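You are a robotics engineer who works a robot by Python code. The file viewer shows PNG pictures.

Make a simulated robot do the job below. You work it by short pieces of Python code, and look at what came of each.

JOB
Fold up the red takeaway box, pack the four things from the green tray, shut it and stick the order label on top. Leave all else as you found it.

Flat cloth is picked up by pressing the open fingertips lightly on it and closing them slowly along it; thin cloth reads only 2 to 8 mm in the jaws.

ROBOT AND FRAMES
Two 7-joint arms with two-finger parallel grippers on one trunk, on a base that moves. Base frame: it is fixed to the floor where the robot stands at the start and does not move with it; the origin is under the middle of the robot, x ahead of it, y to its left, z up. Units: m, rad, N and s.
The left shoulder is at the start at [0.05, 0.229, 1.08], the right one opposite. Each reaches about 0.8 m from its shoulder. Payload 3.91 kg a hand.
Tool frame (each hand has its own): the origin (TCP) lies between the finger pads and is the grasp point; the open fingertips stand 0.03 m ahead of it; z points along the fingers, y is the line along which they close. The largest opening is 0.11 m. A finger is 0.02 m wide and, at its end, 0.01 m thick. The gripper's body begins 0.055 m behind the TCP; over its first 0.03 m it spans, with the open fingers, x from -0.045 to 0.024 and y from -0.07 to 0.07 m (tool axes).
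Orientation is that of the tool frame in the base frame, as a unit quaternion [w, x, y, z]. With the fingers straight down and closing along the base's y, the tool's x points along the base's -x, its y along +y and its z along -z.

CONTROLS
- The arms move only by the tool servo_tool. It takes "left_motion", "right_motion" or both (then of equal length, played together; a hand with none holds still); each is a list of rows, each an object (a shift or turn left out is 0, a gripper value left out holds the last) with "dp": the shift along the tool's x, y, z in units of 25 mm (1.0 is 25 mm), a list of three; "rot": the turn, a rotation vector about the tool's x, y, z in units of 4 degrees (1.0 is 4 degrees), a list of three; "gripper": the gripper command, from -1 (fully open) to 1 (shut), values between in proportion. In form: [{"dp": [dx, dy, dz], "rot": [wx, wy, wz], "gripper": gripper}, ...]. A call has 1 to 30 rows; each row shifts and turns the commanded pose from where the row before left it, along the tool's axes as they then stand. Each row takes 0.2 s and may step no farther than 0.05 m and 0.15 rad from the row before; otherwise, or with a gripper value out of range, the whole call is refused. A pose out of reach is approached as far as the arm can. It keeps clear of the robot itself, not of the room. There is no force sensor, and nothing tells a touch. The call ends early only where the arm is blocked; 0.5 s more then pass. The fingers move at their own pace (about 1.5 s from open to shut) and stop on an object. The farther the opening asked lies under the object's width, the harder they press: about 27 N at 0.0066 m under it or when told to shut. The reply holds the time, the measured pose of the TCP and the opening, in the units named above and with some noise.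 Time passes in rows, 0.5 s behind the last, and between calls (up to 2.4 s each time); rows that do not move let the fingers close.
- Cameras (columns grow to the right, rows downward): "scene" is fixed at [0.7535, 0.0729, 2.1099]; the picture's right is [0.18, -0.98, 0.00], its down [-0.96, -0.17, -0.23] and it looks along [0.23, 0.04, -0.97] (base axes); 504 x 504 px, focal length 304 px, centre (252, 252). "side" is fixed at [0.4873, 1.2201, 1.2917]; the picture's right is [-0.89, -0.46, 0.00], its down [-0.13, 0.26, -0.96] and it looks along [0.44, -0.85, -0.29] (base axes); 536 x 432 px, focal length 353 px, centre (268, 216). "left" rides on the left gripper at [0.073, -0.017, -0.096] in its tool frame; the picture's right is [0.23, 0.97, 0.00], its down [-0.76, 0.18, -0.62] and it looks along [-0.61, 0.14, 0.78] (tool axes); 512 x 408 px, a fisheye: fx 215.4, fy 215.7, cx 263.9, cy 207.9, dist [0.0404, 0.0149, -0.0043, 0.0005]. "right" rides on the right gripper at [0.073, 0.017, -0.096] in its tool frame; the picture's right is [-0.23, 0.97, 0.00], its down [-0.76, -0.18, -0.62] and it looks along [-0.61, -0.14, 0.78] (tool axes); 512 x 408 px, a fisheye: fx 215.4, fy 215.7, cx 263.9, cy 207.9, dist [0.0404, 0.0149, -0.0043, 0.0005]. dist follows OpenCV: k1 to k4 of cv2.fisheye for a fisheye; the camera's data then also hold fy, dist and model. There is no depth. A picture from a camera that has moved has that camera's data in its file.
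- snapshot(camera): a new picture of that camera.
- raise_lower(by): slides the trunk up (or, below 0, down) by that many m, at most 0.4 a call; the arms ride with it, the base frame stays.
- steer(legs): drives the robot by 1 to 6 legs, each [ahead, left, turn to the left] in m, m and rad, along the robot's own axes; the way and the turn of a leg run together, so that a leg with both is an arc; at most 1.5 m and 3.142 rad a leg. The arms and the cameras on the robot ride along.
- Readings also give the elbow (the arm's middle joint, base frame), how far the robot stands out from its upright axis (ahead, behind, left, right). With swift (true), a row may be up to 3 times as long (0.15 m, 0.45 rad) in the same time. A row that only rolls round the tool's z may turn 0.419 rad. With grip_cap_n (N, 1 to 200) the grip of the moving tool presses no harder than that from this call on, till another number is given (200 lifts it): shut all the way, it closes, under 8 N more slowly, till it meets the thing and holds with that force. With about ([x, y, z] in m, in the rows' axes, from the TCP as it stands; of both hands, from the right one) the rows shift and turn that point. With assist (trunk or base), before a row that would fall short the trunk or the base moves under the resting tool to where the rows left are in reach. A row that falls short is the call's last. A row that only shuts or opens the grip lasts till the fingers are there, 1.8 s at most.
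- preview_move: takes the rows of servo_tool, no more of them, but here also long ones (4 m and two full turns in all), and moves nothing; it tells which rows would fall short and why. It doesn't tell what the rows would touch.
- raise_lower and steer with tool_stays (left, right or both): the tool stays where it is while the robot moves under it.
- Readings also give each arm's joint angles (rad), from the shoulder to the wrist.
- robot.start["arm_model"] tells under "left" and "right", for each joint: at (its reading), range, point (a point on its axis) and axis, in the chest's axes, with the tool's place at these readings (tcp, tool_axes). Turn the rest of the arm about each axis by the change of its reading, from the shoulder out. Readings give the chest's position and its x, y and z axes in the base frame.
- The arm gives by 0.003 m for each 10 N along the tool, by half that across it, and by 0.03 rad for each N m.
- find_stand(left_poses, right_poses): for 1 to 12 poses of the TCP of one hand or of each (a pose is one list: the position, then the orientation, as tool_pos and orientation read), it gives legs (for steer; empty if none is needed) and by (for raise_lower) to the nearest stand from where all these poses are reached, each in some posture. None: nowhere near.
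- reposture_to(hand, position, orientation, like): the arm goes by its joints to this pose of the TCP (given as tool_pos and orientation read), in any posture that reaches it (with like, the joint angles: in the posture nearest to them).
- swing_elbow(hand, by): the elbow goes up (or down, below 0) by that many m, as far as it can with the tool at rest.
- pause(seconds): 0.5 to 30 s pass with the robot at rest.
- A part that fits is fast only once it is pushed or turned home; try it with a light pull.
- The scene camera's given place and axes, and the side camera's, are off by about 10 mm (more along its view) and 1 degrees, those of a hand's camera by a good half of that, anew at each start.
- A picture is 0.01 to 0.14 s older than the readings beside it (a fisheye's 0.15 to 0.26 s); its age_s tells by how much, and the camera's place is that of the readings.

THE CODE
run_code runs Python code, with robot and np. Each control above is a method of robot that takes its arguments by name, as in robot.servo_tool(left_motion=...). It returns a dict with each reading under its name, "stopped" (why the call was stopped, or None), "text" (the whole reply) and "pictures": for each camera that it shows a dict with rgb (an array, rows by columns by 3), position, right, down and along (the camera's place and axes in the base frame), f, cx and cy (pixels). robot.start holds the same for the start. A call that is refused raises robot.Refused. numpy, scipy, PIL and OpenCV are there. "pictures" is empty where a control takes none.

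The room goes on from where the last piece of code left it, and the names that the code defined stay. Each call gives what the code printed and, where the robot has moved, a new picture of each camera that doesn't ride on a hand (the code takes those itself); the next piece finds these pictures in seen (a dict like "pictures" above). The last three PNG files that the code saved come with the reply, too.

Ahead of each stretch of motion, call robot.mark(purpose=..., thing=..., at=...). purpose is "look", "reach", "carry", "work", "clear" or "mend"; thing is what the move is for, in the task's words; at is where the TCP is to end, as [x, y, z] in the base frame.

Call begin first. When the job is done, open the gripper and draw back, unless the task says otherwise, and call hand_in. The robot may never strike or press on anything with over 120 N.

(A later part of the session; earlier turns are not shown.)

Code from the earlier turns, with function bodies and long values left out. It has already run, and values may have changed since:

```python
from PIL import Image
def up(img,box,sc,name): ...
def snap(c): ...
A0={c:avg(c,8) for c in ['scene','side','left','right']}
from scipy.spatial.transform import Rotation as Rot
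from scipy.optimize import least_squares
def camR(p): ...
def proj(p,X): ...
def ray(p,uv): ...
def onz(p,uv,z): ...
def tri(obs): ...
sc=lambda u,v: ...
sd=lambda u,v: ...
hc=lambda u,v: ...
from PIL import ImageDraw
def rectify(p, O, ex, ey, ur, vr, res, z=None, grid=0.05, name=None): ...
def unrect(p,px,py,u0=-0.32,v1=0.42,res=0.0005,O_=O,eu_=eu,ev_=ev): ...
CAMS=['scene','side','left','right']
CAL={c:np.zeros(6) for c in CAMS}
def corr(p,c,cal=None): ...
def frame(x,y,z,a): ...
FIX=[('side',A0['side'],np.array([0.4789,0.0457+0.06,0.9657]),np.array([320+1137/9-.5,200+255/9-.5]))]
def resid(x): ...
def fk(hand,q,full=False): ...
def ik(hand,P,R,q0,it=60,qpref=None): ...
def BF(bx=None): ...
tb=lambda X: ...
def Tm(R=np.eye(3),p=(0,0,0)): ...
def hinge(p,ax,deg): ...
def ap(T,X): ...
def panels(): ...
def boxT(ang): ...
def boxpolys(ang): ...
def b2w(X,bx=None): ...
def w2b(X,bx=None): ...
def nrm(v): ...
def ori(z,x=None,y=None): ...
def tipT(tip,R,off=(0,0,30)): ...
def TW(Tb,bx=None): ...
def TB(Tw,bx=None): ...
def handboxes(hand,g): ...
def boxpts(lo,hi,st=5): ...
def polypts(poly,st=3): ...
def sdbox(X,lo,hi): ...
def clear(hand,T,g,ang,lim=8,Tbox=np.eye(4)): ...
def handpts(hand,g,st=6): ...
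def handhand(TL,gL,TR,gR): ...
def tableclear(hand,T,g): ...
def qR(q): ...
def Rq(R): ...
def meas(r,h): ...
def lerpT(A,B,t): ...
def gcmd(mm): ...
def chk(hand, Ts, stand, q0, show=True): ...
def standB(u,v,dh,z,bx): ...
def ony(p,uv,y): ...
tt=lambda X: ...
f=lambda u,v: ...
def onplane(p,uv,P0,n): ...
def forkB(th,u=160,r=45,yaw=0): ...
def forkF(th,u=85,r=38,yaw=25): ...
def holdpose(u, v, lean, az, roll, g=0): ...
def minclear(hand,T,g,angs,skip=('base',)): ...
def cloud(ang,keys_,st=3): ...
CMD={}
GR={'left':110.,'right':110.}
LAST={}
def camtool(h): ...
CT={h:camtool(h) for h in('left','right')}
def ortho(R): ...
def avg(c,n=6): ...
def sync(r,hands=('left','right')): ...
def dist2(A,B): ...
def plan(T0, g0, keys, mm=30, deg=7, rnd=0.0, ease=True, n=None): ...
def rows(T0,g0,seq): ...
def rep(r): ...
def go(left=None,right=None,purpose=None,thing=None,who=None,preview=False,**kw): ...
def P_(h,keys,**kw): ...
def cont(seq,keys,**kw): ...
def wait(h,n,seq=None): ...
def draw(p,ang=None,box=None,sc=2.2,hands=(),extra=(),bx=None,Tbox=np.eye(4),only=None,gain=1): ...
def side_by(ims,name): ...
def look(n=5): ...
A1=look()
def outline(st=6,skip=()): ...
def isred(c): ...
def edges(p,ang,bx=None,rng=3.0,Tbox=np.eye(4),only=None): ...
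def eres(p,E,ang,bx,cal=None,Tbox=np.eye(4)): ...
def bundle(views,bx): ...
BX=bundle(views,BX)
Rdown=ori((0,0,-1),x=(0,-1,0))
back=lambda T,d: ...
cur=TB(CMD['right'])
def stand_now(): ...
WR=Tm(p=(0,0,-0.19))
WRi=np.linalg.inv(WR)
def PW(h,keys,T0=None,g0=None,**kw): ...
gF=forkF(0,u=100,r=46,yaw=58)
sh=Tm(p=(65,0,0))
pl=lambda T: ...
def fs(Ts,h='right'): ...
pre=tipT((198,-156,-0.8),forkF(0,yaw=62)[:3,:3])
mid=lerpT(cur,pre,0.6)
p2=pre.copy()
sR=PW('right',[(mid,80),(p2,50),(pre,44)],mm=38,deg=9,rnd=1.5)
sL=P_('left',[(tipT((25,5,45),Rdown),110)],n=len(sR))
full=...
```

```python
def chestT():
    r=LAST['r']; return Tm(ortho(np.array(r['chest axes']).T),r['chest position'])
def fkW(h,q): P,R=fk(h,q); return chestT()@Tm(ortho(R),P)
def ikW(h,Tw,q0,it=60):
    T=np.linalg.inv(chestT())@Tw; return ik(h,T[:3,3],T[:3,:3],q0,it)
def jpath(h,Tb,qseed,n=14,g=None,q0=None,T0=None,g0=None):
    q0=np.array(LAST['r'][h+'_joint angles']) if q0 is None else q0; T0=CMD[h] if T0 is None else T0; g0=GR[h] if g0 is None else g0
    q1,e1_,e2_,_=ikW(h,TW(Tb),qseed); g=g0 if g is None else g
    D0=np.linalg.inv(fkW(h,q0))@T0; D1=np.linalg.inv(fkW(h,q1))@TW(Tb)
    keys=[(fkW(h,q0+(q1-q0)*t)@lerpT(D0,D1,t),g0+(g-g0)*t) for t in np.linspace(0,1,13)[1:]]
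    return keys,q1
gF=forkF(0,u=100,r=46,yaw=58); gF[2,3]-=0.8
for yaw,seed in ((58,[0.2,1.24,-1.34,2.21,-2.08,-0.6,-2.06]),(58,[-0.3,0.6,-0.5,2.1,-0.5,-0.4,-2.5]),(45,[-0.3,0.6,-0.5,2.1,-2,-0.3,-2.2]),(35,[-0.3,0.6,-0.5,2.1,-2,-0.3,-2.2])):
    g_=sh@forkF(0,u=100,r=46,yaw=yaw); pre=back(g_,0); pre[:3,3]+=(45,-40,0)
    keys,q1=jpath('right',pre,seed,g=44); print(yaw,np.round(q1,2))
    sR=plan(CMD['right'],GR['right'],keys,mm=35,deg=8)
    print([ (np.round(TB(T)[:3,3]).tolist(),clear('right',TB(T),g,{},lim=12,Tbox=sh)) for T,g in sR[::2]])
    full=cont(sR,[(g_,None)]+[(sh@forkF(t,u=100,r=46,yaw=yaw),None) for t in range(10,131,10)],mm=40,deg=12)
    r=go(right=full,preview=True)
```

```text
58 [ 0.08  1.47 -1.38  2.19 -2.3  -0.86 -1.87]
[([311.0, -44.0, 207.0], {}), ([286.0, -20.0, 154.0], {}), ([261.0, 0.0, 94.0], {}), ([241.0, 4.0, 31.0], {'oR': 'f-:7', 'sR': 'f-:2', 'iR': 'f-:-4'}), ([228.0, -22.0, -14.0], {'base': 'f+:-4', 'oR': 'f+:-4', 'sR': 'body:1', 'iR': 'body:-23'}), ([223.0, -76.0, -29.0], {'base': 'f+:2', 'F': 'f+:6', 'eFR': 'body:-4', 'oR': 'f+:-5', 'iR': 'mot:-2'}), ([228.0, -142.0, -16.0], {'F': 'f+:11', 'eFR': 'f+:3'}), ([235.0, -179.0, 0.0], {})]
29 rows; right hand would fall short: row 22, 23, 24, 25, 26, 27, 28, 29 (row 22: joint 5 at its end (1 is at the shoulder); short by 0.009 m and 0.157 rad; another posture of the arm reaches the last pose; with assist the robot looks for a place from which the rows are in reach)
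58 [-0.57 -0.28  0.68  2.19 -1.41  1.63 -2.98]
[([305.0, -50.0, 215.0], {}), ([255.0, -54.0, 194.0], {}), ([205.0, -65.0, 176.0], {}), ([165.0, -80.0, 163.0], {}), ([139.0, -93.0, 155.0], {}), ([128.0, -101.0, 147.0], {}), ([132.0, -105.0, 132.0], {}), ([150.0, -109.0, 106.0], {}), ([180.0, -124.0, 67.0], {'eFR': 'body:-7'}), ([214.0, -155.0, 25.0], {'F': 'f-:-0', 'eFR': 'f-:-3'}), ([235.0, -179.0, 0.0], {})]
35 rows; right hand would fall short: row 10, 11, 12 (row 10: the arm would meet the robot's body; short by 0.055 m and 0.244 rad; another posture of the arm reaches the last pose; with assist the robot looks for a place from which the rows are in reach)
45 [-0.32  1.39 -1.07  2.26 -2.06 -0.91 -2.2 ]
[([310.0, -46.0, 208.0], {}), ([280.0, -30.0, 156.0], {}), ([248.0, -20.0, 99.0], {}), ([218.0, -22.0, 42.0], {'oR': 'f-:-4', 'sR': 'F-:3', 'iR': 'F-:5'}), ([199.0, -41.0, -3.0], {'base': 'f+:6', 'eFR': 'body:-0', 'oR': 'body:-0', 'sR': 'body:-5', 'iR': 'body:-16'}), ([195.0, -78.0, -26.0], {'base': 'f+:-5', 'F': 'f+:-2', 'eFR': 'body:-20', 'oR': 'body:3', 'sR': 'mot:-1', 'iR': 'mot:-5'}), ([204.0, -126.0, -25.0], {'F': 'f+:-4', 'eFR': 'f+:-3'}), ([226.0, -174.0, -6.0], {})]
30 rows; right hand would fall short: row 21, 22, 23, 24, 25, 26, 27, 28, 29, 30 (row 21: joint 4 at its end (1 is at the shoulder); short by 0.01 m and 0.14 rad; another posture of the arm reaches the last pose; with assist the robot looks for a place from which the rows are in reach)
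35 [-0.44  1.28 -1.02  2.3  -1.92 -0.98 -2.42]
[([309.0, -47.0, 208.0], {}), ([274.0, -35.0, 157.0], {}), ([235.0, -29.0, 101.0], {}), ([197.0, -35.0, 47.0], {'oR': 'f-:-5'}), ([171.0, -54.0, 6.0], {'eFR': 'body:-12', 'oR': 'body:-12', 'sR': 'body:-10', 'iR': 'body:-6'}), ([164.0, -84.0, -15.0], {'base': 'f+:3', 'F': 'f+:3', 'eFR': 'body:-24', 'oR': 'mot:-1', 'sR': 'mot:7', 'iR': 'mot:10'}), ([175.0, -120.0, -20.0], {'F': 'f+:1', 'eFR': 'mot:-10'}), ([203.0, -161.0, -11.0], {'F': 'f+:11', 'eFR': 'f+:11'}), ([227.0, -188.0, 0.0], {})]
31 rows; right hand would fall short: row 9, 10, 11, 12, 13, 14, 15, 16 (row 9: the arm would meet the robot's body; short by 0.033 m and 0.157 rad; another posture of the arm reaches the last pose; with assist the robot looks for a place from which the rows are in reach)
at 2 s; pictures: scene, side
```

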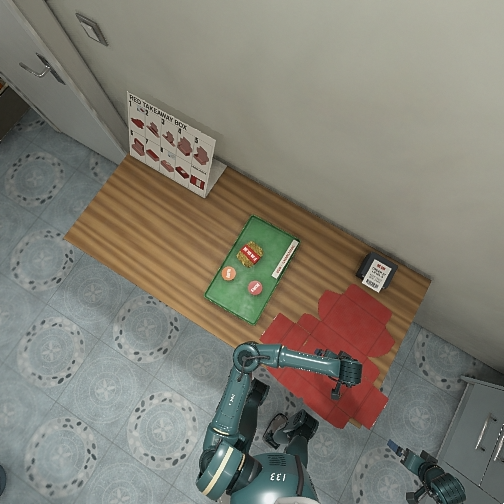

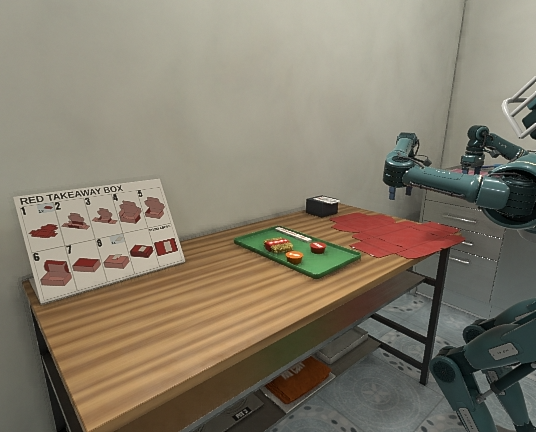

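```python
sh=Tm(Rot.from_euler('z',-5,degrees=True).as_matrix(),(60,0,0))
def forkB(th,u=160,r=43,yaw=0,gap=0):
    R=ori((-np.cos(np.radians(yaw)),-np.sin(np.radians(yaw)),0),y=(0,0,-1))
    return hinge((0,77.1,0),(1,0,0),th)@tipT((u,77.1+r,-0.8),R)
hL=holdpose(-40,-20,35,270,270,g=110)
print(hL, [clear('left',hL,110,{'B':t},lim=15) for t in (110,120,130)])
yawB=lambda t:np.interp(t,[0,30,90,130],[0,3,25,30])
for t in (0,30,60,90,110,130):
    T=forkB(t,yaw=yawB(t)); print(t,clear('right',T,8,{'B':t},lim=20),tableclear('right',sh@T,8),handhand(hL,110,T,8))
preB=sh@back(forkB(0),45); print('pre',clear('right',preB,44,{},lim=20,Tbox=sh))
p2=preB.copy(); p2[:3,3]+=(12,5,55); p2[:3,:3]=lerpT(cur,preB,0.85)[:3,:3]
p1=lerpT(cur,preB,0.45); p1[:3,3]=(315,70,150)
sR=P_('right',[(p1,80),(p2,50),(preB,44)],mm=35,deg=9,rnd=1.5)
print([(np.round(TB(T)[:3,3]).tolist(),clear('right',TB(T),g,{},lim=20,Tbox=sh)) for T,g in sR])
full=cont(sR,[(sh@forkB(0),8)]+[(sh@forkB(t,yaw=yawB(t)),None) for t in range(10,131,10)],mm=40,deg=12)
r=go(right=full,preview=True)
sL=P_('left',[(Tm(p=(0,0,25))@hL,None),(hL,None),(sh@hL,None)])
r=go(left=sL,preview=True)
```

```text
[[ -0.      -1.       0.     -40.    ]
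 [ -0.8192   0.       0.5736 -37.2073]
 [ -0.5736   0.      -0.8192  30.3103]
 [  0.       0.       0.       1.    ]] [{'base': 'f-:1'}, {'base': 'f-:1'}, {'base': 'f-:1', 'lid': 'mot:15', 'tuck': 'wr:11'}]
0 {'eBR': 'f-:3', 'iR': 'mot:4'} 7.7 182
30 {'eBR': 'f-:3', 'iR': 'mot:8'} 10.2 176
60 {'eBR': 'F-:3'} 24.8 168
90 {'eBR': 'f-:3'} 35.5 156
110 {'eBR': 'f-:3'} 29.1 145
130 {'eBR': 'f-:3', 'oR': 'f-:18', 'iR': 'body:6'} 19.3 138
pre {}
[([318.0, -44.0, 216.0], {}), ([317.0, -33.0, 210.0], {}), ([317.0, -19.0, 202.0], {}), ([317.0, -5.0, 194.0], {}), ([316.0, 9.0, 186.0], {}), ([316.0, 22.0, 178.0], {}), ([316.0, 36.0, 170.0], {}), ([315.0, 50.0, 162.0], {}), ([315.0, 61.0, 153.0], {}), ([315.0, 70.0, 143.0], {}), ([315.0, 77.0, 131.0], {}), ([316.0, 81.0, 119.0], {}), ([316.0, 85.0, 107.0], {}), ([316.0, 90.0, 94.0], {}), ([316.0, 94.0, 82.0], {}), ([316.0, 98.0, 70.0], {}), ([315.0, 101.0, 56.0], {'iR': 'body:15'}), ([313.0, 102.0, 40.0], {'iR': 'body:19'}), ([309.0, 101.0, 22.0], {'eBR': 'f+:18'}), ([306.0, 100.0, 7.0], {}), ([305.0, 99.0, -1.0], {})]
36 rows; right hand would fall short: row 4, 5, 6, 7, 8, 9, 10, 11, 12, 13, 14, 15, 16, 17, 18 (row 4: joint 3, 7 at its end (1 is at the shoulder); short by 0.003 m and 0.035 rad; another posture of the arm reaches the last pose; with assist the robot looks for a place from which the rows are in reach)
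10 rows; every row is in reach
at 2 s; pictures: scene, side
```

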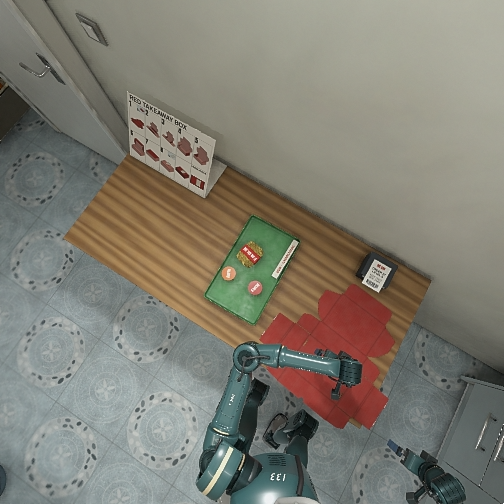

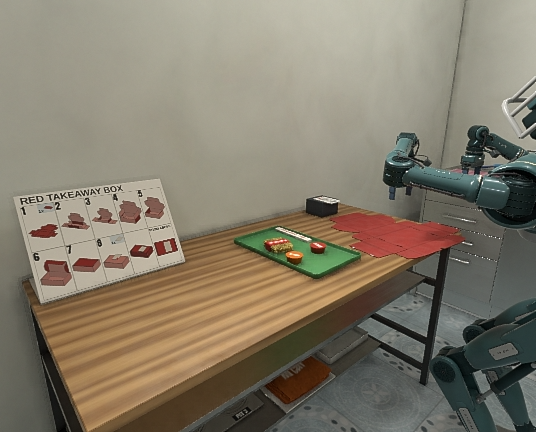

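```python
def forkB(th,u=160,r=50,yaw=0):
    R=ori((-np.cos(np.radians(yaw)),-np.sin(np.radians(yaw)),0),y=(0,0,-1))
    return hinge((0,77.1,0),(1,0,0),th)@tipT((u,77.1+r,-0.8),R)
preB=sh@back(forkB(0),45)
p2=preB.copy(); p2[:3,3]+=(14,2,35)
keys,q1=jpath('right',p2,[0.92,0.59,-1.18,0.71,-0.32,1.49,-0.4],g=48); print(q1)
sR=plan(CMD['right'],GR['right'],keys+[(TW(preB),44)],mm=35,deg=12,rnd=1.0)
print([(np.round(TB(T)[:3,3]).tolist(),clear('right',TB(T),g,{},lim=20,Tbox=sh),tableclear('right',TB(T),g)) for T,g in sR])
full=cont(sR,[(sh@forkB(0),8)]+[(sh@forkB(t,yaw=yawB(t)),None) for t in range(10,131,10)],mm=40,deg=12)
r=go(right=full,preview=True)
```

```text
[ 0.8344  0.9013 -1.0992  0.8884 -0.2205  1.4693 -0.3766]
[([314.0, -48.0, 215.0], {}, np.float64(189.1)), ([307.0, -44.0, 207.0], {}, np.float64(183.0)), ([299.0, -39.0, 197.0], {}, np.float64(175.1)), ([291.0, -34.0, 189.0], {}, np.float64(166.8)), ([284.0, -27.0, 181.0], {}, np.float64(158.0)), ([278.0, -19.0, 173.0], {}, np.float64(148.6)), ([273.0, -11.0, 166.0], {}, np.float64(138.5)), ([270.0, -1.0, 158.0], {}, np.float64(127.2)), ([268.0, 10.0, 149.0], {}, np.float64(115.3)), ([268.0, 22.0, 140.0], {}, np.float64(103.0)), ([269.0, 34.0, 130.0], {}, np.float64(90.7)), ([272.0, 47.0, 118.0], {}, np.float64(78.8)), ([277.0, 60.0, 105.0], {}, np.float64(67.9)), ([284.0, 73.0, 90.0], {}, np.float64(59.3)), ([293.0, 85.0, 74.0], {}, np.float64(55.0)), ([305.0, 96.0, 55.0], {}, np.float64(57.3)), ([311.0, 104.0, 33.0], {}, np.float64(59.7)), ([310.0, 107.0, 12.0], {}, np.float64(58.2)), ([305.0, 106.0, -1.0], {}, np.float64(53.1))]
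34 rows; every row is in reach
at 2 s; pictures: scene, side
```

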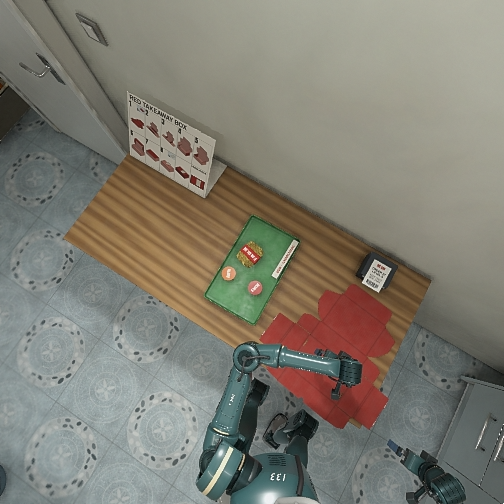

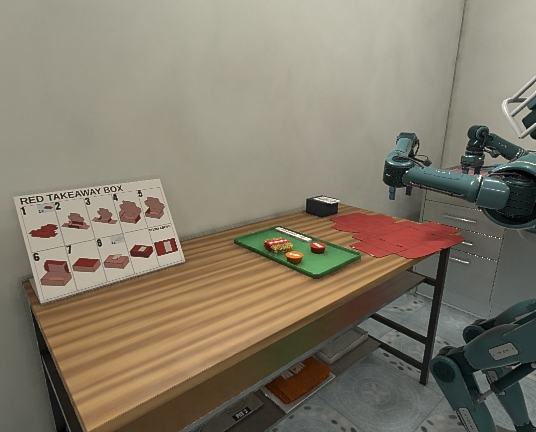

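```python
sR=plan(CMD['right'],GR['right'],keys[:11],mm=35,deg=12)
sL=P_('left',[(Tm(p=(0,0,25))@hL,None),(Tm(p=(0,0,3))@hL,None,0.6)],n=len(sR),rnd=0.7)
r=go(left=sL,right=sR,purpose='reach',thing='red takeaway box',who='left')
A2=look()
for c in('left','right'): draw(A2[c],{}).save(c+'.png')
```

```text
Traceback (most recent call last):
  File "code22", line 4, in <module>
    r=go(left=sL,right=sR,purpose='reach',thing='red takeaway box',who='left')
Refused: row 2 steps farther than a row can; nothing moved
at 2 s; pictures: scene, side
```

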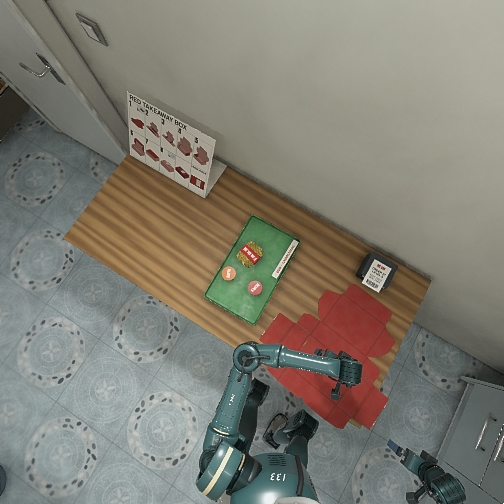

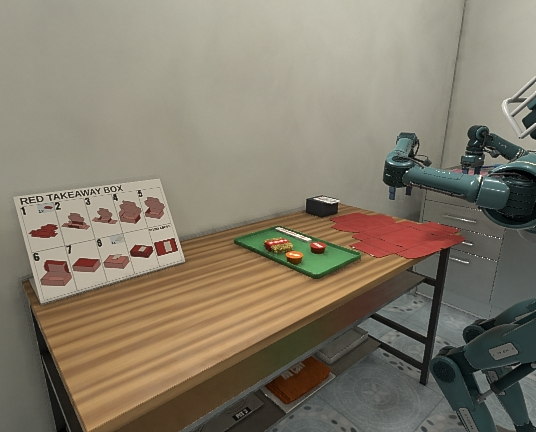

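```python
sR=plan(CMD['right'],GR['right'],keys[:11],mm=35,deg=8.2); print(len(sR))
sL=P_('left',[(Tm(p=(0,0,25))@hL,None),(Tm(p=(0,0,3))@hL,None,0.6)],n=len(sR),rnd=0.7)
r=go(left=sL,right=sR,purpose='reach',thing='red takeaway box',who='left')
A2=look()
for c in('left','right'): draw(A2[c],{}).save(c+'.png')
```

```text
23
t=7.6 stopped: None chest [0.1952, -0.0887, 1.0787]
left tcpB [-39.7 -37.5  33.4] err [ 0.3 -0.3  0.1] 0.2deg open 110.0 [ 1.42  0.51 -1.77  2.21 -2.44  1.5  -1.44]
right tcpB [300.9  92.8  60.6] err [ 0.8 -0.5 -1.3] 0.3deg open 52.7 [ 1.03  0.95 -1.36  0.99 -0.15  1.5  -0.61]
at 8 s; pictures: scene, side, left.png, right.png
```

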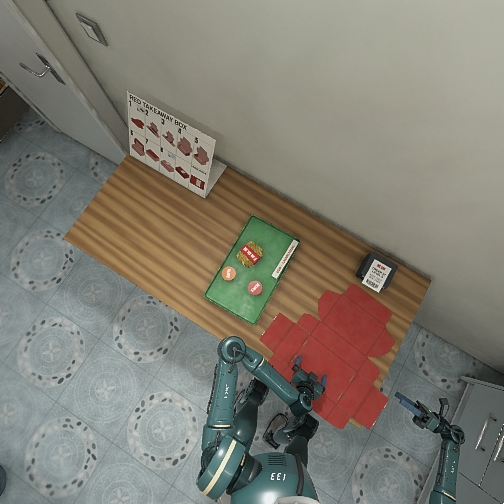

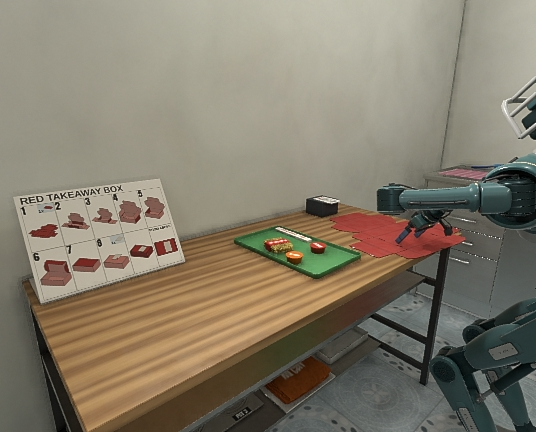

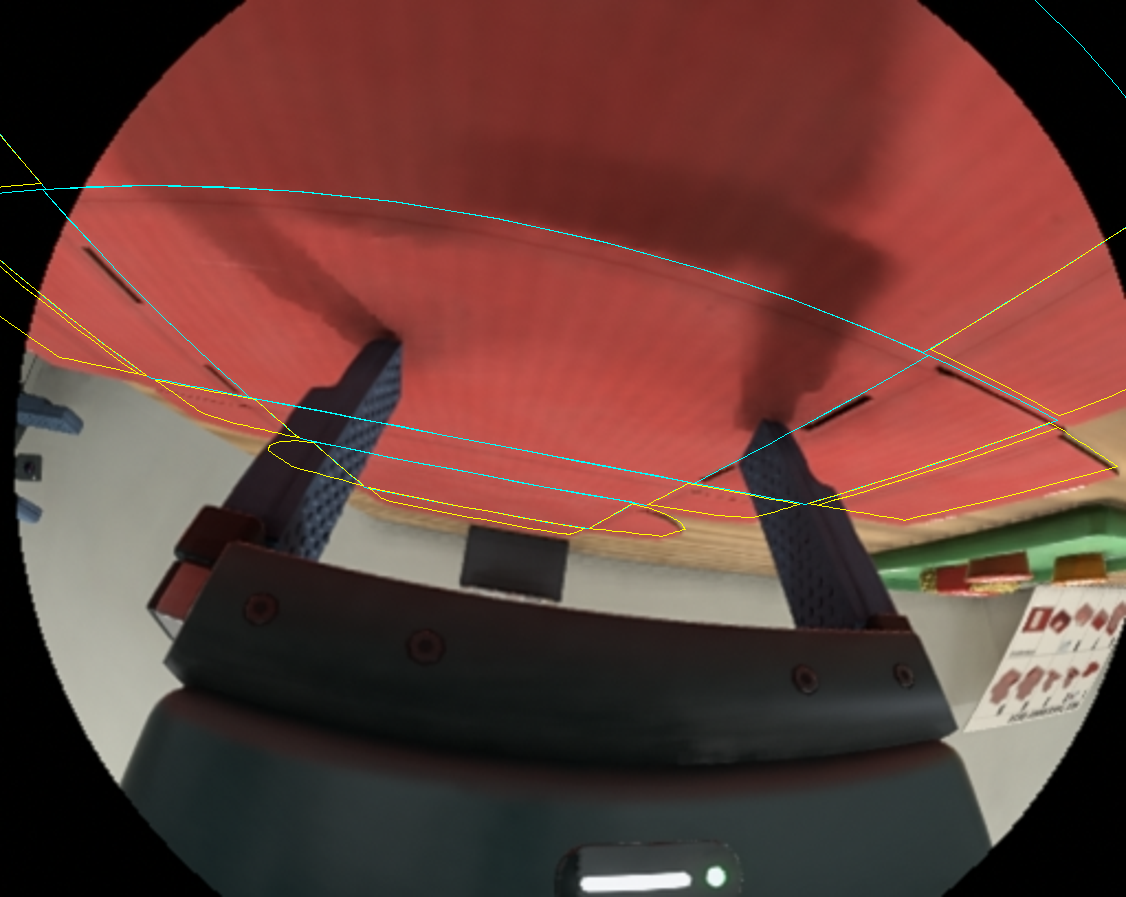

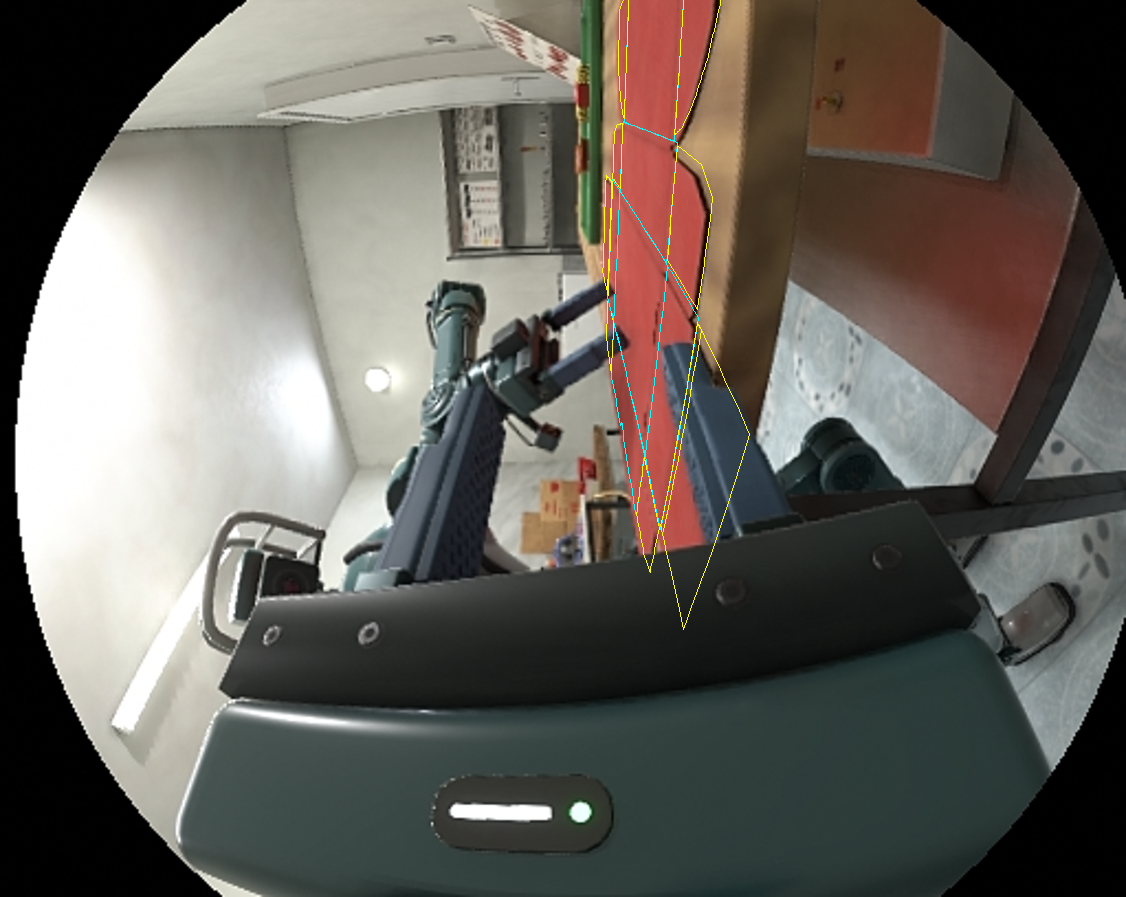

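```python
def bundle(views,bx,PTS=(),rng=3.0,touch=None):
    for it in range(3):
        EE=[edges(p,{},bx,rng=rng if it==0 else 2.5) for p in views]
        def rs(x):
            cal={c:x[4+6*i:10+6*i] for i,c in enumerate(CAMS)}; r=[]; sc_=x[28]; bias=x[29:33]
            for p,E in zip(views,EE):
                E2=[(k,xx*(1+sc_),a_,b_) for k,xx,a_,b_ in E]
                r+=list((eres(p,E2,{},x[:4],cal[p['name']])+bias[CAMS.index(p['name'])])/1.0)
            for c,p,X,uv in FIX: r+=list((proj(corr(p,c,cal[c]),X)[0]-uv)/0.7)
            for p,X,uv in PTS: r+=list((proj(corr(p,p['name'],cal[p['name']]),b2w(np.array(X)*(1+sc_),x[:4]))[0]-uv)/0.6)
            for c in CAMS:
                sp=np.array([.007,.007,.015]) if c in('scene','side') else np.array([.004,.004,.006]); sr=0.012 if c in('scene','side') else 0.008
                r+=list(cal[c][:3]/sp)+list(cal[c][3:]/sr)
            r+=[sc_/0.02]+list(bias/0.2)
            if touch: r.append((x[2]-touch)/0.0003)
            return np.array(r)
        S=least_squares(rs,np.r_[bx,np.concatenate([CAL[c] for c in CAMS]),0,np.zeros(4)],loss='soft_l1',f_scale=0.8,x_scale=0.01)
        x=S.x; bx=x[:4]
        for i,c in enumerate(CAMS): CAL[c]=x[4+6*i:10+6*i]
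    print([len(e) for e in EE])
    print(bx,np.degrees(bx[3]),'scale',x[28],'bias',x[29:],'rms',np.sqrt(np.mean(S.fun**2)),'sd',np.sqrt(np.diag(np.linalg.inv(S.jac.T@S.jac)))[:4])
    for c in CAMS: print(c,CAL[c])
    print([np.round(proj(corr(p,p['name']),b2w(np.array(X)*(1+x[28]),bx))[0]-uv,1) for p,X,uv in PTS])
    return bx
H2=lambda u,v:np.array([u/2.2-.5,v/2.2-.5])
PTS=[(A2['left'],(-114.7,-56,-0.5),H2(870,398)),(A2['left'],(-114.7,-24,-0.5),H2(808,428)),(A2['left'],(114.7,-56,-0.5),H2(87,250)),(A2['left'],(114.7,-24,-0.5),H2(141,302)),
 (A2['right'],(117,149.3,0),H2(673,147)),(A2['right'],(190.7,79.5,0),H2(694,319)),
 (A1['left'],(-114.7,-40,-0.5),H2(755,190)),(A1['left'],(-114.7,40,-0.5),H2(699,305)),(A1['left'],(114.7,40,-0.5),H2(347,202)),(A1['left'],(114.7,-40,-0.5),H2(371,66))]
views=[A0[c] for c in CAMS]+[A1['left'],A1['right']]+[A2[c] for c in ('left','right')]
BX=bundle(views,BX,PTS,rng=4.5)
for c in('left','right'): draw(A2[c],{}).save(c+'.png')
print(ap(TB(meas(LAST['r'],'left')),handpts('left',110))[:,2].min())
```

```text
[274, 189, 136, 70, 192, 142, 118, 145]
[ 0.6022 -0.2455  0.8019 -0.4884] -27.985199853403294 scale -0.003349253628973062 bias [0.0488 0.3402 0.4963 0.2936] rms 0.7134360047887739 sd [0.0003 0.0006 0.0006 0.0013]
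scene [ 0.0039  0.0063  0.0049 -0.0203 -0.0011  0.0012]
side [-0.001  -0.0062  0.0081 -0.002   0.0047 -0.0083]
left [-0.0012 -0.0079  0.002  -0.0096  0.005  -0.0079]
right [-0.0011  0.0003 -0.0002 -0.0057  0.0029  0.0046]
[array([-2.3, -2.5]), array([-3.2, -0.3]), array([ 0.4, -1.6]), array([1. , 0.1]), array([1.3, 3.3]), array([0.7, 1.6]), array([-0.5,  0.1]), array([-0.1, -0.1]), array([ 0.3, -0.8]), array([0.2, 0.8])]
0.7413438923922442
at 8 s; pictures: left.png, right.png
```

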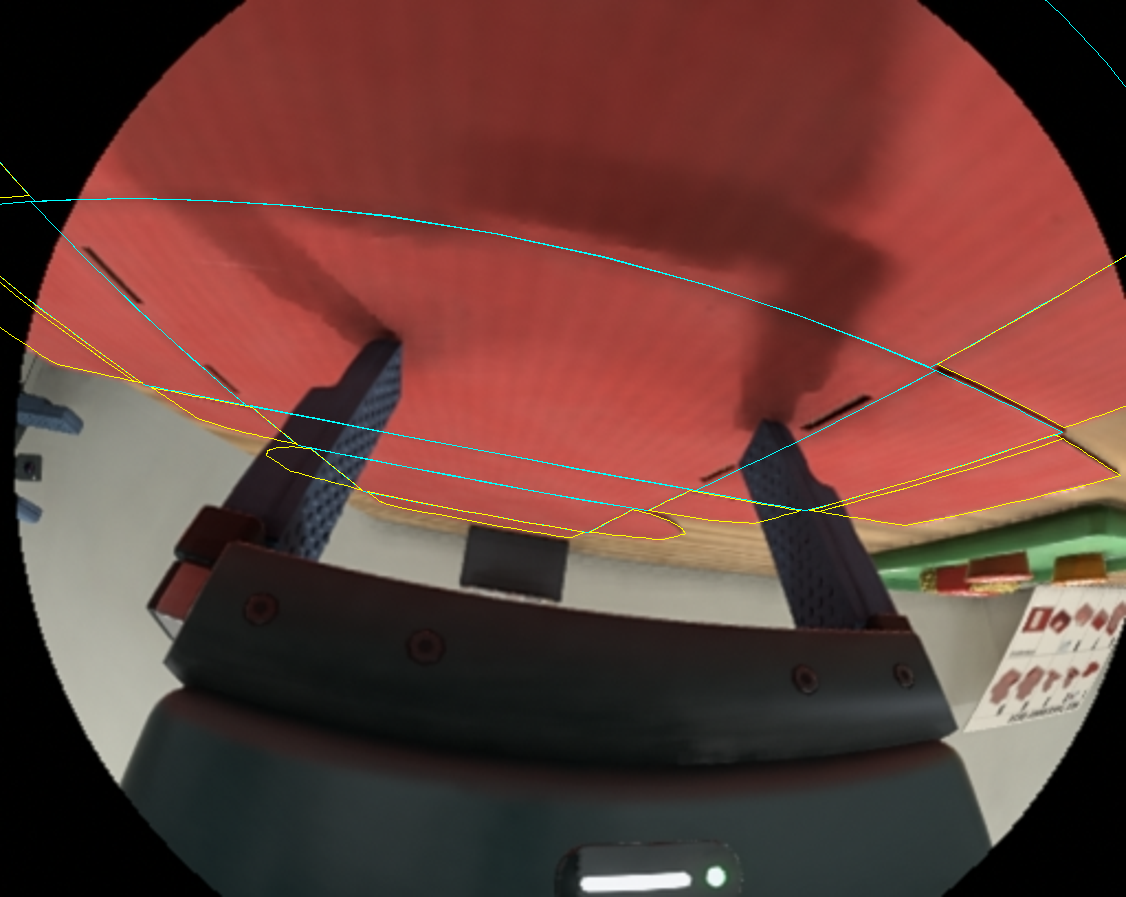

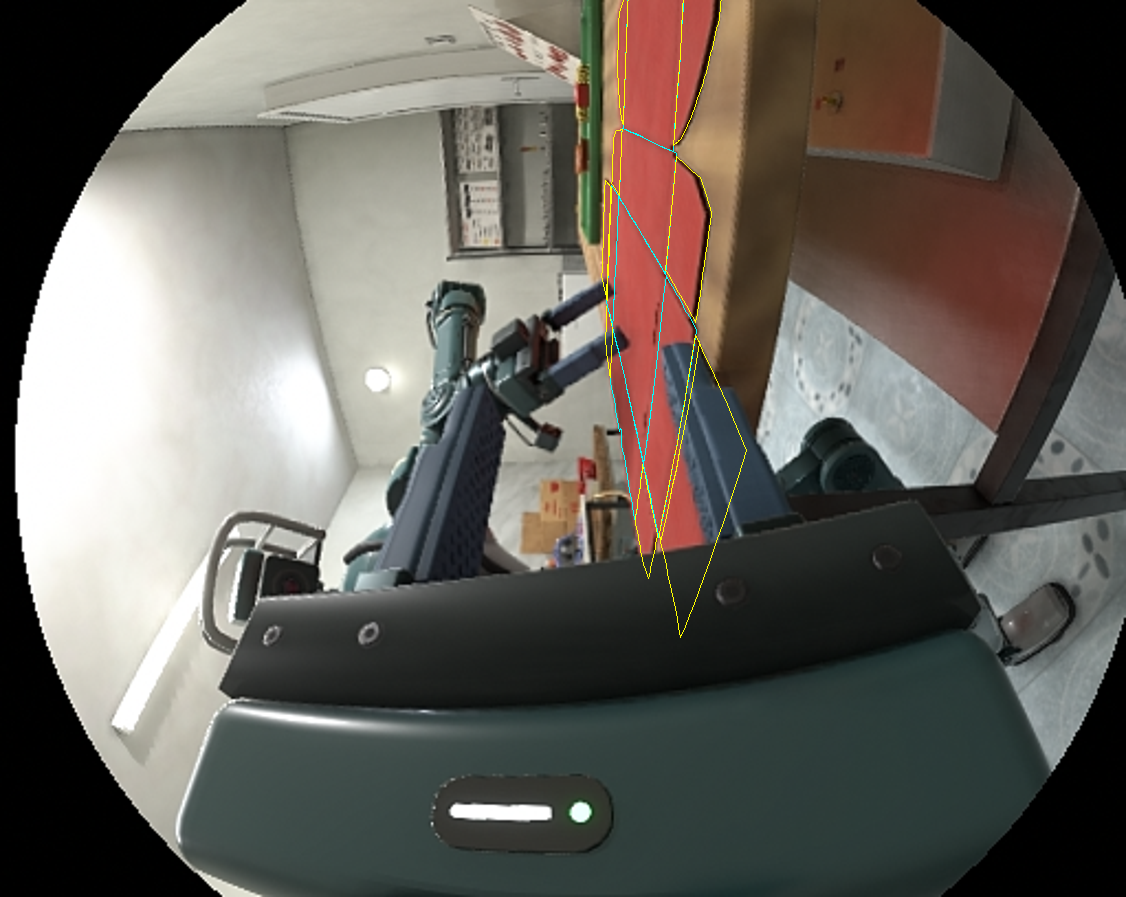

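```python
def toolcam(h,cal=None):
    p=dict(A0[h]); T=CT[h]; p['position']=T[:3,3]; p['right'],p['down'],p['along']=T[:3,:3].T
    return corr(p,h,cal)
print(CT)
def fingerdraw(p,h,g,box,sc,cal=None):
    q=toolcam(h,cal); im=Image.fromarray(np.clip(p['rgb']*1.5,0,255).astype(np.uint8)).crop(box); im=im.resize((im.width*sc,im.height*sc),Image.BICUBIC); d=ImageDraw.Draw(im)
    for s_ in (1,-1):
        for L in ([(10,s_*g/2,-10),(10,s_*g/2,30),(-10,s_*g/2,30),(-10,s_*g/2,-10)],[(10,s_*g/2,30),(10,s_*(g/2+10),30),(10,s_*(g/2+10),5)]):
            uv=(proj(q,np.array(L)/1000)+.5-box[:2])*sc; d.line([tuple(x) for x in uv],fill=(0,255,0))
    return im
side_by([fingerdraw(A1['left'],'left',110,(130,140,200,230),8),fingerdraw(A1['left'],'left',110,(320,175,390,265),8)],'a.png')
side_by([fingerdraw(A1['right'],'right',110,(140,170,210,260),8),fingerdraw(A1['right'],'right',110,(325,135,395,225),8)],'b.png')
```

```text
{'left': array([[ 0.2285, -0.7608, -0.6074,  0.074 ],
       [ 0.9735,  0.1779,  0.1435, -0.0162],
       [-0.0012, -0.6241,  0.7814, -0.0959],
       [ 0.    ,  0.    ,  0.    ,  1.    ]]), 'right': array([[-0.2279, -0.7619, -0.6062,  0.0739],
       [ 0.9737, -0.1767, -0.1439,  0.0165],
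       [ 0.0025, -0.6231,  0.7821, -0.0957],
       [ 0.    ,  0.    ,  0.    ,  1.    ]])}
at 8 s; pictures: a.png, b.png
```

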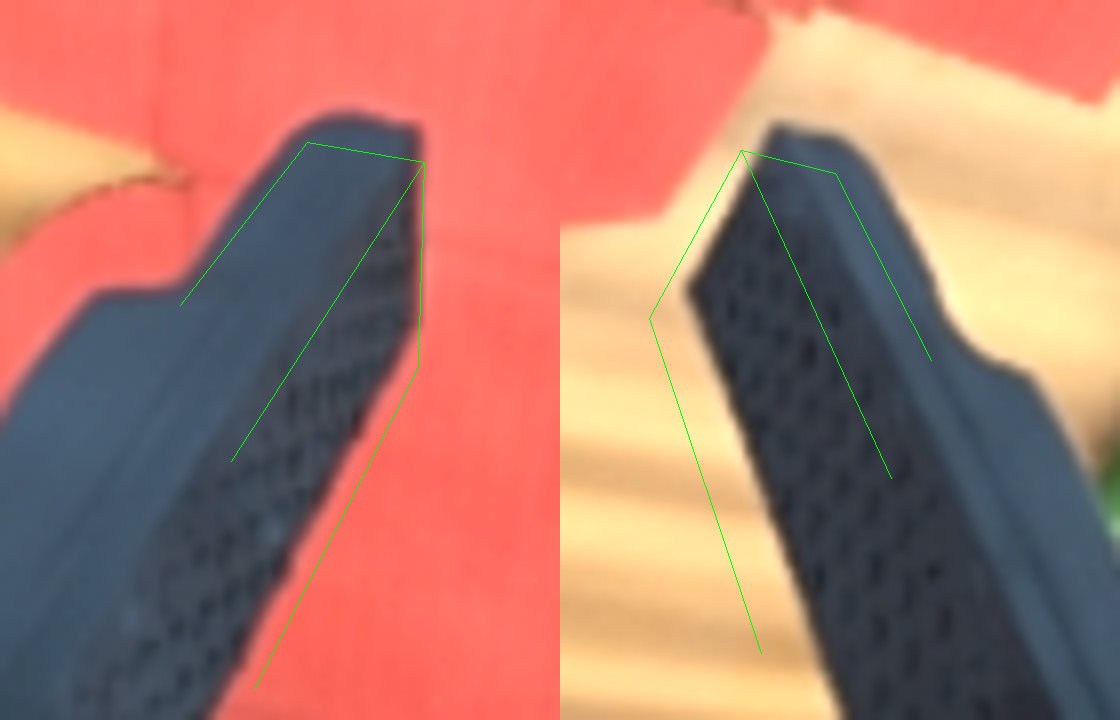

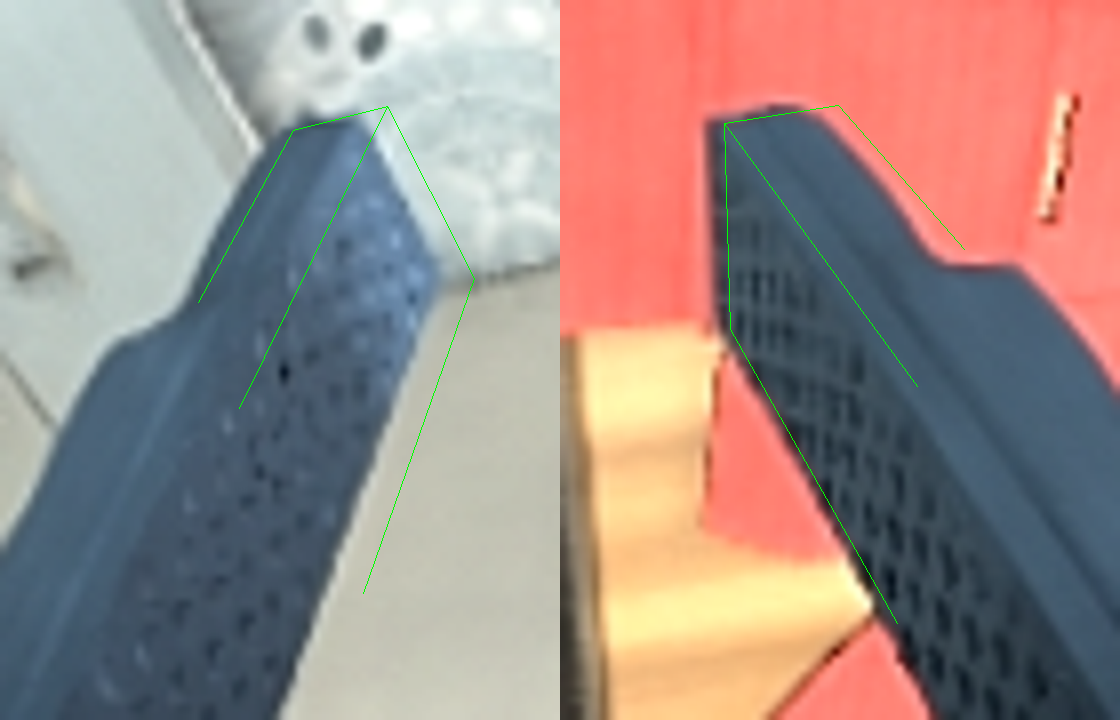

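```python
for h in('left','right'):
    T=np.linalg.inv(meas(LAST['r'],h))@Tm(camR(A2[h]),A2[h]['position']); print(T[:3,3],CT[h][:3,3])
mir=np.diag([1,-1,1.])
Rl=ortho((CT['left'][:3,:3]+mir@CT['right'][:3,:3]@np.diag([-1,1,1.]))/2)
CT['left']=Tm(Rl,(0.0734,-0.0168,-0.0959)); CT['right']=Tm(mir@Rl@np.diag([-1,1,1.]),(0.0734,0.0168,-0.0959))
FING=[('left',1,-1,(130+421/8,140+127/8)),('left',-1,-1,(130+418/8,140+323/8)),('left',1,1,(320+214/8,175+123/8)),('left',-1,1,(320+126/8,175+290/8)),
('right',1,-1,(140+357/8,170+116/8)),('right',-1,-1,(140+441/8,170+281/8)),('right',1,1,(325+146/8,135+120/8)),('right',-1,1,(325+157/8,135+322/8))]
def bundle(views,bx,PTS=(),touch=None):
    nv=len(views)
    for it in range(2):
        EE=[edges(p,{},bx,rng=3) for p in views]
        def rs(x):
            cal={c:x[4+6*i:10+6*i] for i,c in enumerate(CAMS)}; r=[]; sc_=x[28]; bias=x[29:33]; fg=x[33:36]; nz=x[36:].reshape(nv,6)
            cv={id(p):cal[p['name']]+(nz[i] if p['name'] in('left','right') else 0) for i,p in enumerate(views)}
            for p,E in zip(views,EE):
                E2=[(k,xx*(1+sc_),a_,b_) for k,xx,a_,b_ in E]
                r+=list((eres(p,E2,{},x[:4],cv[id(p)])+bias[CAMS.index(p['name'])])/1.5)
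            for p,X,uv in PTS: r+=list((proj(corr(p,p['name'],cv[id(p)]),b2w(np.array(X)*(1+sc_),x[:4]))[0]-uv)/0.8)
            for h,sx,sy,uv in FING: r+=list((proj(toolcam(h,cal[h]),[sx*(0.01+fg[0]),sy*(0.055+fg[1]),0.03+fg[2]])[0]+.5-uv)/0.4)
            for c in CAMS:
                sp=np.array([.007,.007,.015]) if c in('scene','side') else np.array([.004,.004,.006]); sr=0.012 if c in('scene','side') else 0.008
                r+=list(cal[c][:3]/sp)+list(cal[c][3:]/sr)
            r+=[sc_/0.02]+list(bias/0.2)+list(fg/0.0007)+list((nz/np.array([5e-4]*3+[1.5e-3]*3)).ravel())
            if touch: r.append((x[2]-touch)/0.0003)
            return np.array(r)
        S=least_squares(rs,np.r_[bx,np.concatenate([CAL[c] for c in CAMS]),0,np.zeros(7+6*nv)],loss='soft_l1',f_scale=1.5,x_scale=0.01)
        x=S.x; bx=x[:4]
        for i,c in enumerate(CAMS): CAL[c]=x[4+6*i:10+6*i]
    print(bx,np.degrees(bx[3]),'scale',x[28],'bias',x[29:33],'fg',x[33:36],'rms',np.sqrt(np.mean(S.fun**2)),'sd',np.sqrt(np.diag(np.linalg.inv(S.jac.T@S.jac)))[:4])
    for c in CAMS: print(c,CAL[c])
    print(x[36:].reshape(nv,6)*1000)
    print([np.round(proj(corr(p,p['name']),b2w(np.array(X)*(1+x[28]),bx))[0]-uv,1) for p,X,uv in PTS])
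    print([np.round(proj(toolcam(h),[sx*0.01,sy*0.055,0.03])[0]+.5-uv,1) for h,sx,sy,uv in FING])
    return bx
BX=bundle(views,BX,PTS)
print(ap(TB(meas(LAST['r'],'left')),handpts('left',110))[:,2].min())
```

```text
[ 0.0714 -0.0177 -0.0973] [ 0.074  -0.0162 -0.0959]
[ 0.0727  0.0161 -0.0968] [ 0.0739  0.0165 -0.0957]
[ 0.6044 -0.2451  0.8009 -0.4924] -28.211871925881127 scale -0.004033628980870541 bias [0.0507 0.3768 0.2254 0.4048] fg [-0.0004  0.0006  0.0002] rms 0.5013990127731327 sd [0.0005 0.0005 0.0006 0.0017]
scene [ 0.0028  0.0049  0.0077 -0.0194  0.0012  0.0045]
side [-0.0017 -0.0079  0.0077 -0.0033  0.0041 -0.0071]
left [-0.0022 -0.0056  0.0051 -0.0085  0.0051 -0.0052]
right [ 0.0009 -0.0003  0.0007 -0.0049  0.0014  0.0067]
[[ 0.     -0.      0.     -0.      0.     -0.    ]
 [-0.      0.     -0.      0.      0.      0.    ]
 [-0.2688  0.3405 -0.0326 -0.7754 -0.6031 -1.3071]
 [-0.1724  0.3398 -0.1491 -1.2586 -0.2807 -1.1142]
 [ 0.4545 -0.8175 -0.1523  2.13    0.8675  1.357 ]
 [-0.2015  0.3133  0.0532 -1.0992 -0.8358  0.2909]
 [ 0.3161 -2.7014  0.1641 -0.0016  0.5914  0.6126]
 [-0.3535  0.014   0.0504  1.0427  0.2284  0.0374]]
[array([ 0.8, -6.4]), array([-0.5, -3.6]), array([ 1.4, -6.1]), array([ 1.8, -3.5]), array([0.5, 2.3]), array([-0. ,  0.7]), array([ 0.5, -0.6]), array([ 0.7, -0.9]), array([ 0.9, -2.1]), array([ 1.1, -0.6])]
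[array([ 0.9, -0.3]), array([0.5, 1.8]), array([-0.2, -0.5]), array([-1. ,  0.3]), array([ 0.4, -0.8]), array([1. , 0.1]), array([-0.5, -0. ]), array([-0.8,  0.7])]
1.7457281749725588
at 8 s; pictures: none, as the robot has not moved
```

```python
BX[2]=0.8013; BX0=BX.copy()
cl=TB(CMD['left']); lo=ap(cl,handpts('left',110))[:,2].min(); print(lo)
pressL=Tm(p=(0,0,-lo-2.8))@cl
sL=P_('left',[(pressL,None)],n=3)
sL=cont(sL,[(sh@pressL,None)],mm=12)
r=go(left=sL,purpose='work',thing='red takeaway box')
def fitpose(A,ang,bx,rng=3,only=None,cams=CAMS):
    for it in range(4):
        EE=[edges(A[c],ang,bx,rng=rng if it<2 else 2.5,only=only) for c in cams]
        bias=dict(scene=0.05,side=0.37,left=0.25,right=0.35)
        S=least_squares(lambda x:np.concatenate([eres(A[c],E,ang,np.array([x[0],x[1],bx[2],x[2]]))+bias[c] for c,E in zip(cams,EE)]),bx[[0,1,3]],loss='soft_l1',f_scale=0.5,x_scale=0.01)
        bx=np.array([S.x[0],S.x[1],bx[2],S.x[2]])
    print('fit',[len(e) for e in EE],'rms %.2f'%np.sqrt(np.mean(S.fun**2)),'shift',np.round(w2b(bx[:3]),1),'turn %.1f'%np.degrees(bx[3]-BX[3]))
    return bx
def movedbx(T): return np.r_[b2w(T[:3,3]),BX[3]+np.arctan2(T[1,0],T[0,0])]
A3=look(); bx=fitpose(A3,{},movedbx(sh))
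draw(A3['scene'],{},(230,250,430,450),5,bx=bx).save('a.png'); draw(A3['right'],{},bx=bx).save('b.png')
```

```text
1.3026915863400639
t=10.1 stopped: None chest [0.1948, -0.0882, 1.0787]
left tcpB [ 15.5 -32.1  32.1] err [-0.4 -0.3  4.6] 0.5deg open 109.9 [ 1.42  0.34 -1.76  2.11 -2.44  1.5  -1.46]
right tcpB [299.   95.2  59.3] err [ 0.5 -0.9 -0.9] 0.1deg open 52.7 [ 1.03  0.95 -1.36  0.99 -0.15  1.5  -0.61]
fit [226, 161, 112, 129] rms 1.07 shift [36.7  4.8  0. ] turn 0.3
at 10 s; pictures: scene, side, a.png, b.png
```

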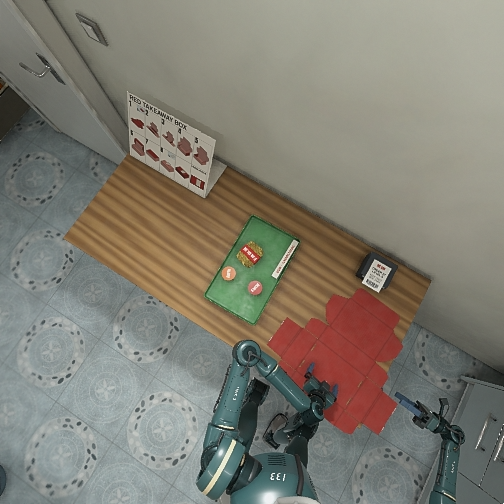

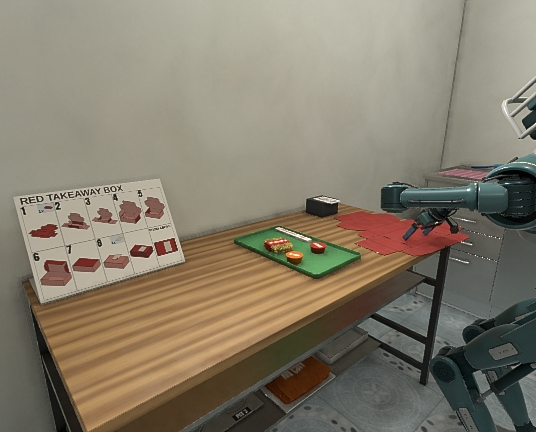

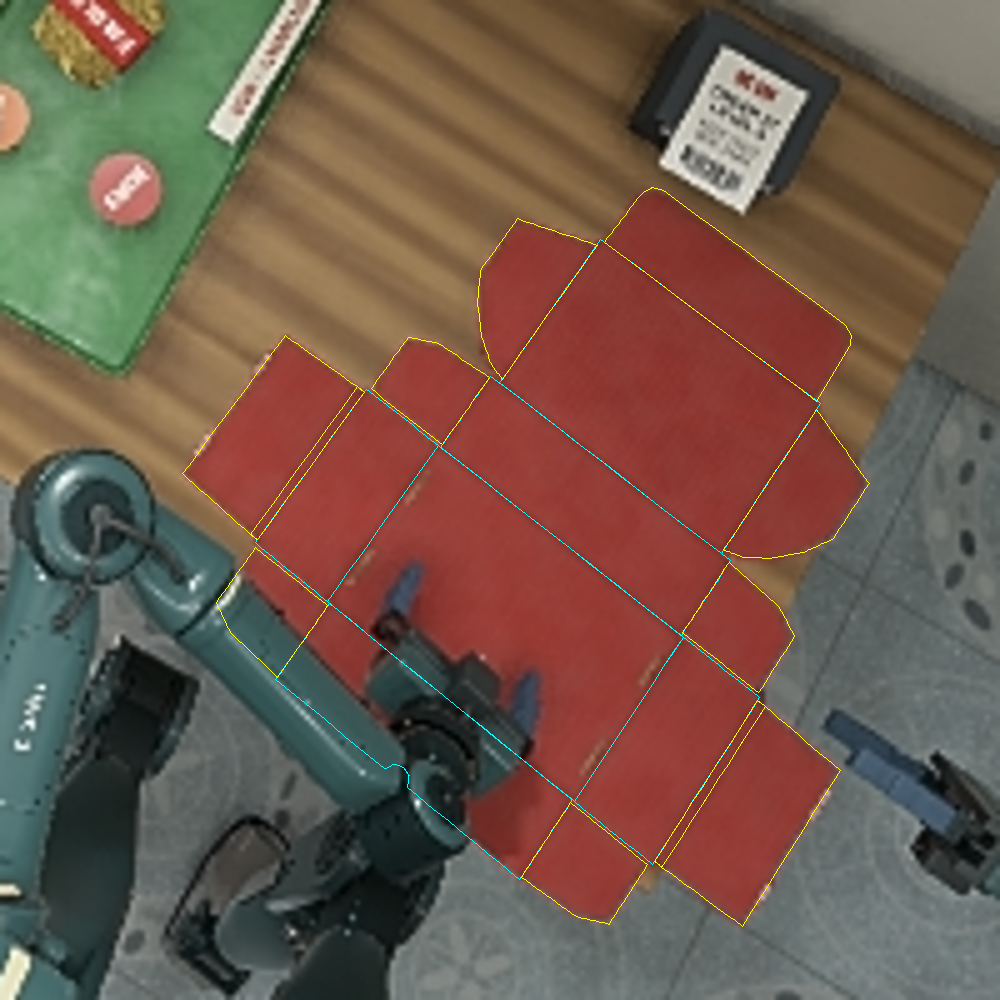

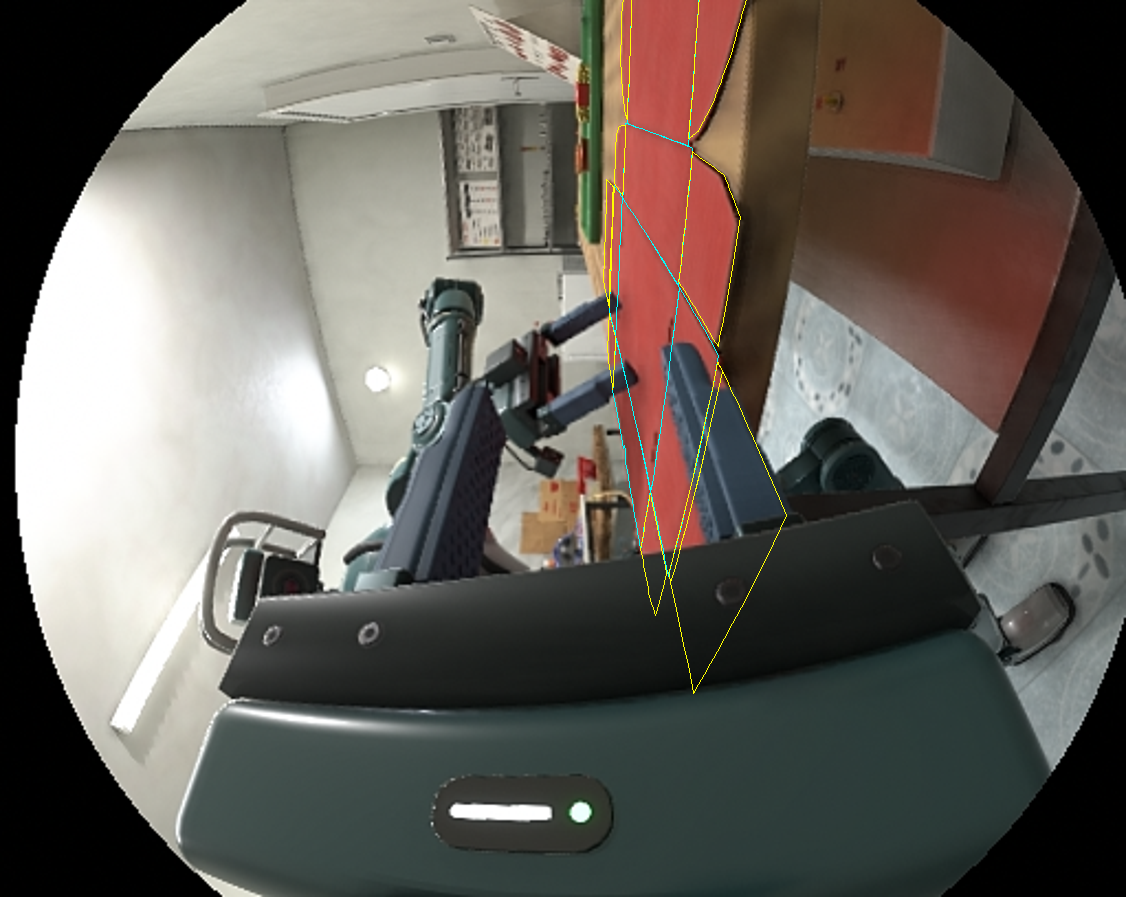

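```python
cl=TB(CMD['left'])
sL=P_('left',[(Tm(p=(40,-5,0.8))@cl,None)],mm=10)
r=go(left=sL,purpose='work',thing='red takeaway box')
A3=look(); b0=bx.copy(); b0[:3]=b2w(w2b(bx[:3])+(26,-2,0)); bx=fitpose(A3,{},b0,rng=4)
draw(A3['scene'],{},(230,250,430,450),5,bx=bx).save('a.png'); draw(A3['right'],{},bx=bx).save('b.png')
```

```text
t=11.6 stopped: None chest [0.1948, -0.0882, 1.0787]
left tcpB [ 55.3 -37.9  33.5] err [-0.5 -1.1  5.2] 0.5deg open 109.5 [ 1.4   0.2  -1.74  2.03 -2.42  1.55 -1.42]
right tcpB [299.   95.2  59.4] err [ 0.5 -0.9 -0.8] 0.1deg open 52.7 [ 1.03  0.95 -1.36  0.99 -0.15  1.5  -0.61]
fit [212, 161, 117, 120] rms 0.89 shift [64.3  3.3  0. ] turn 1.7
at 12 s; pictures: scene, side, a.png, b.png
```

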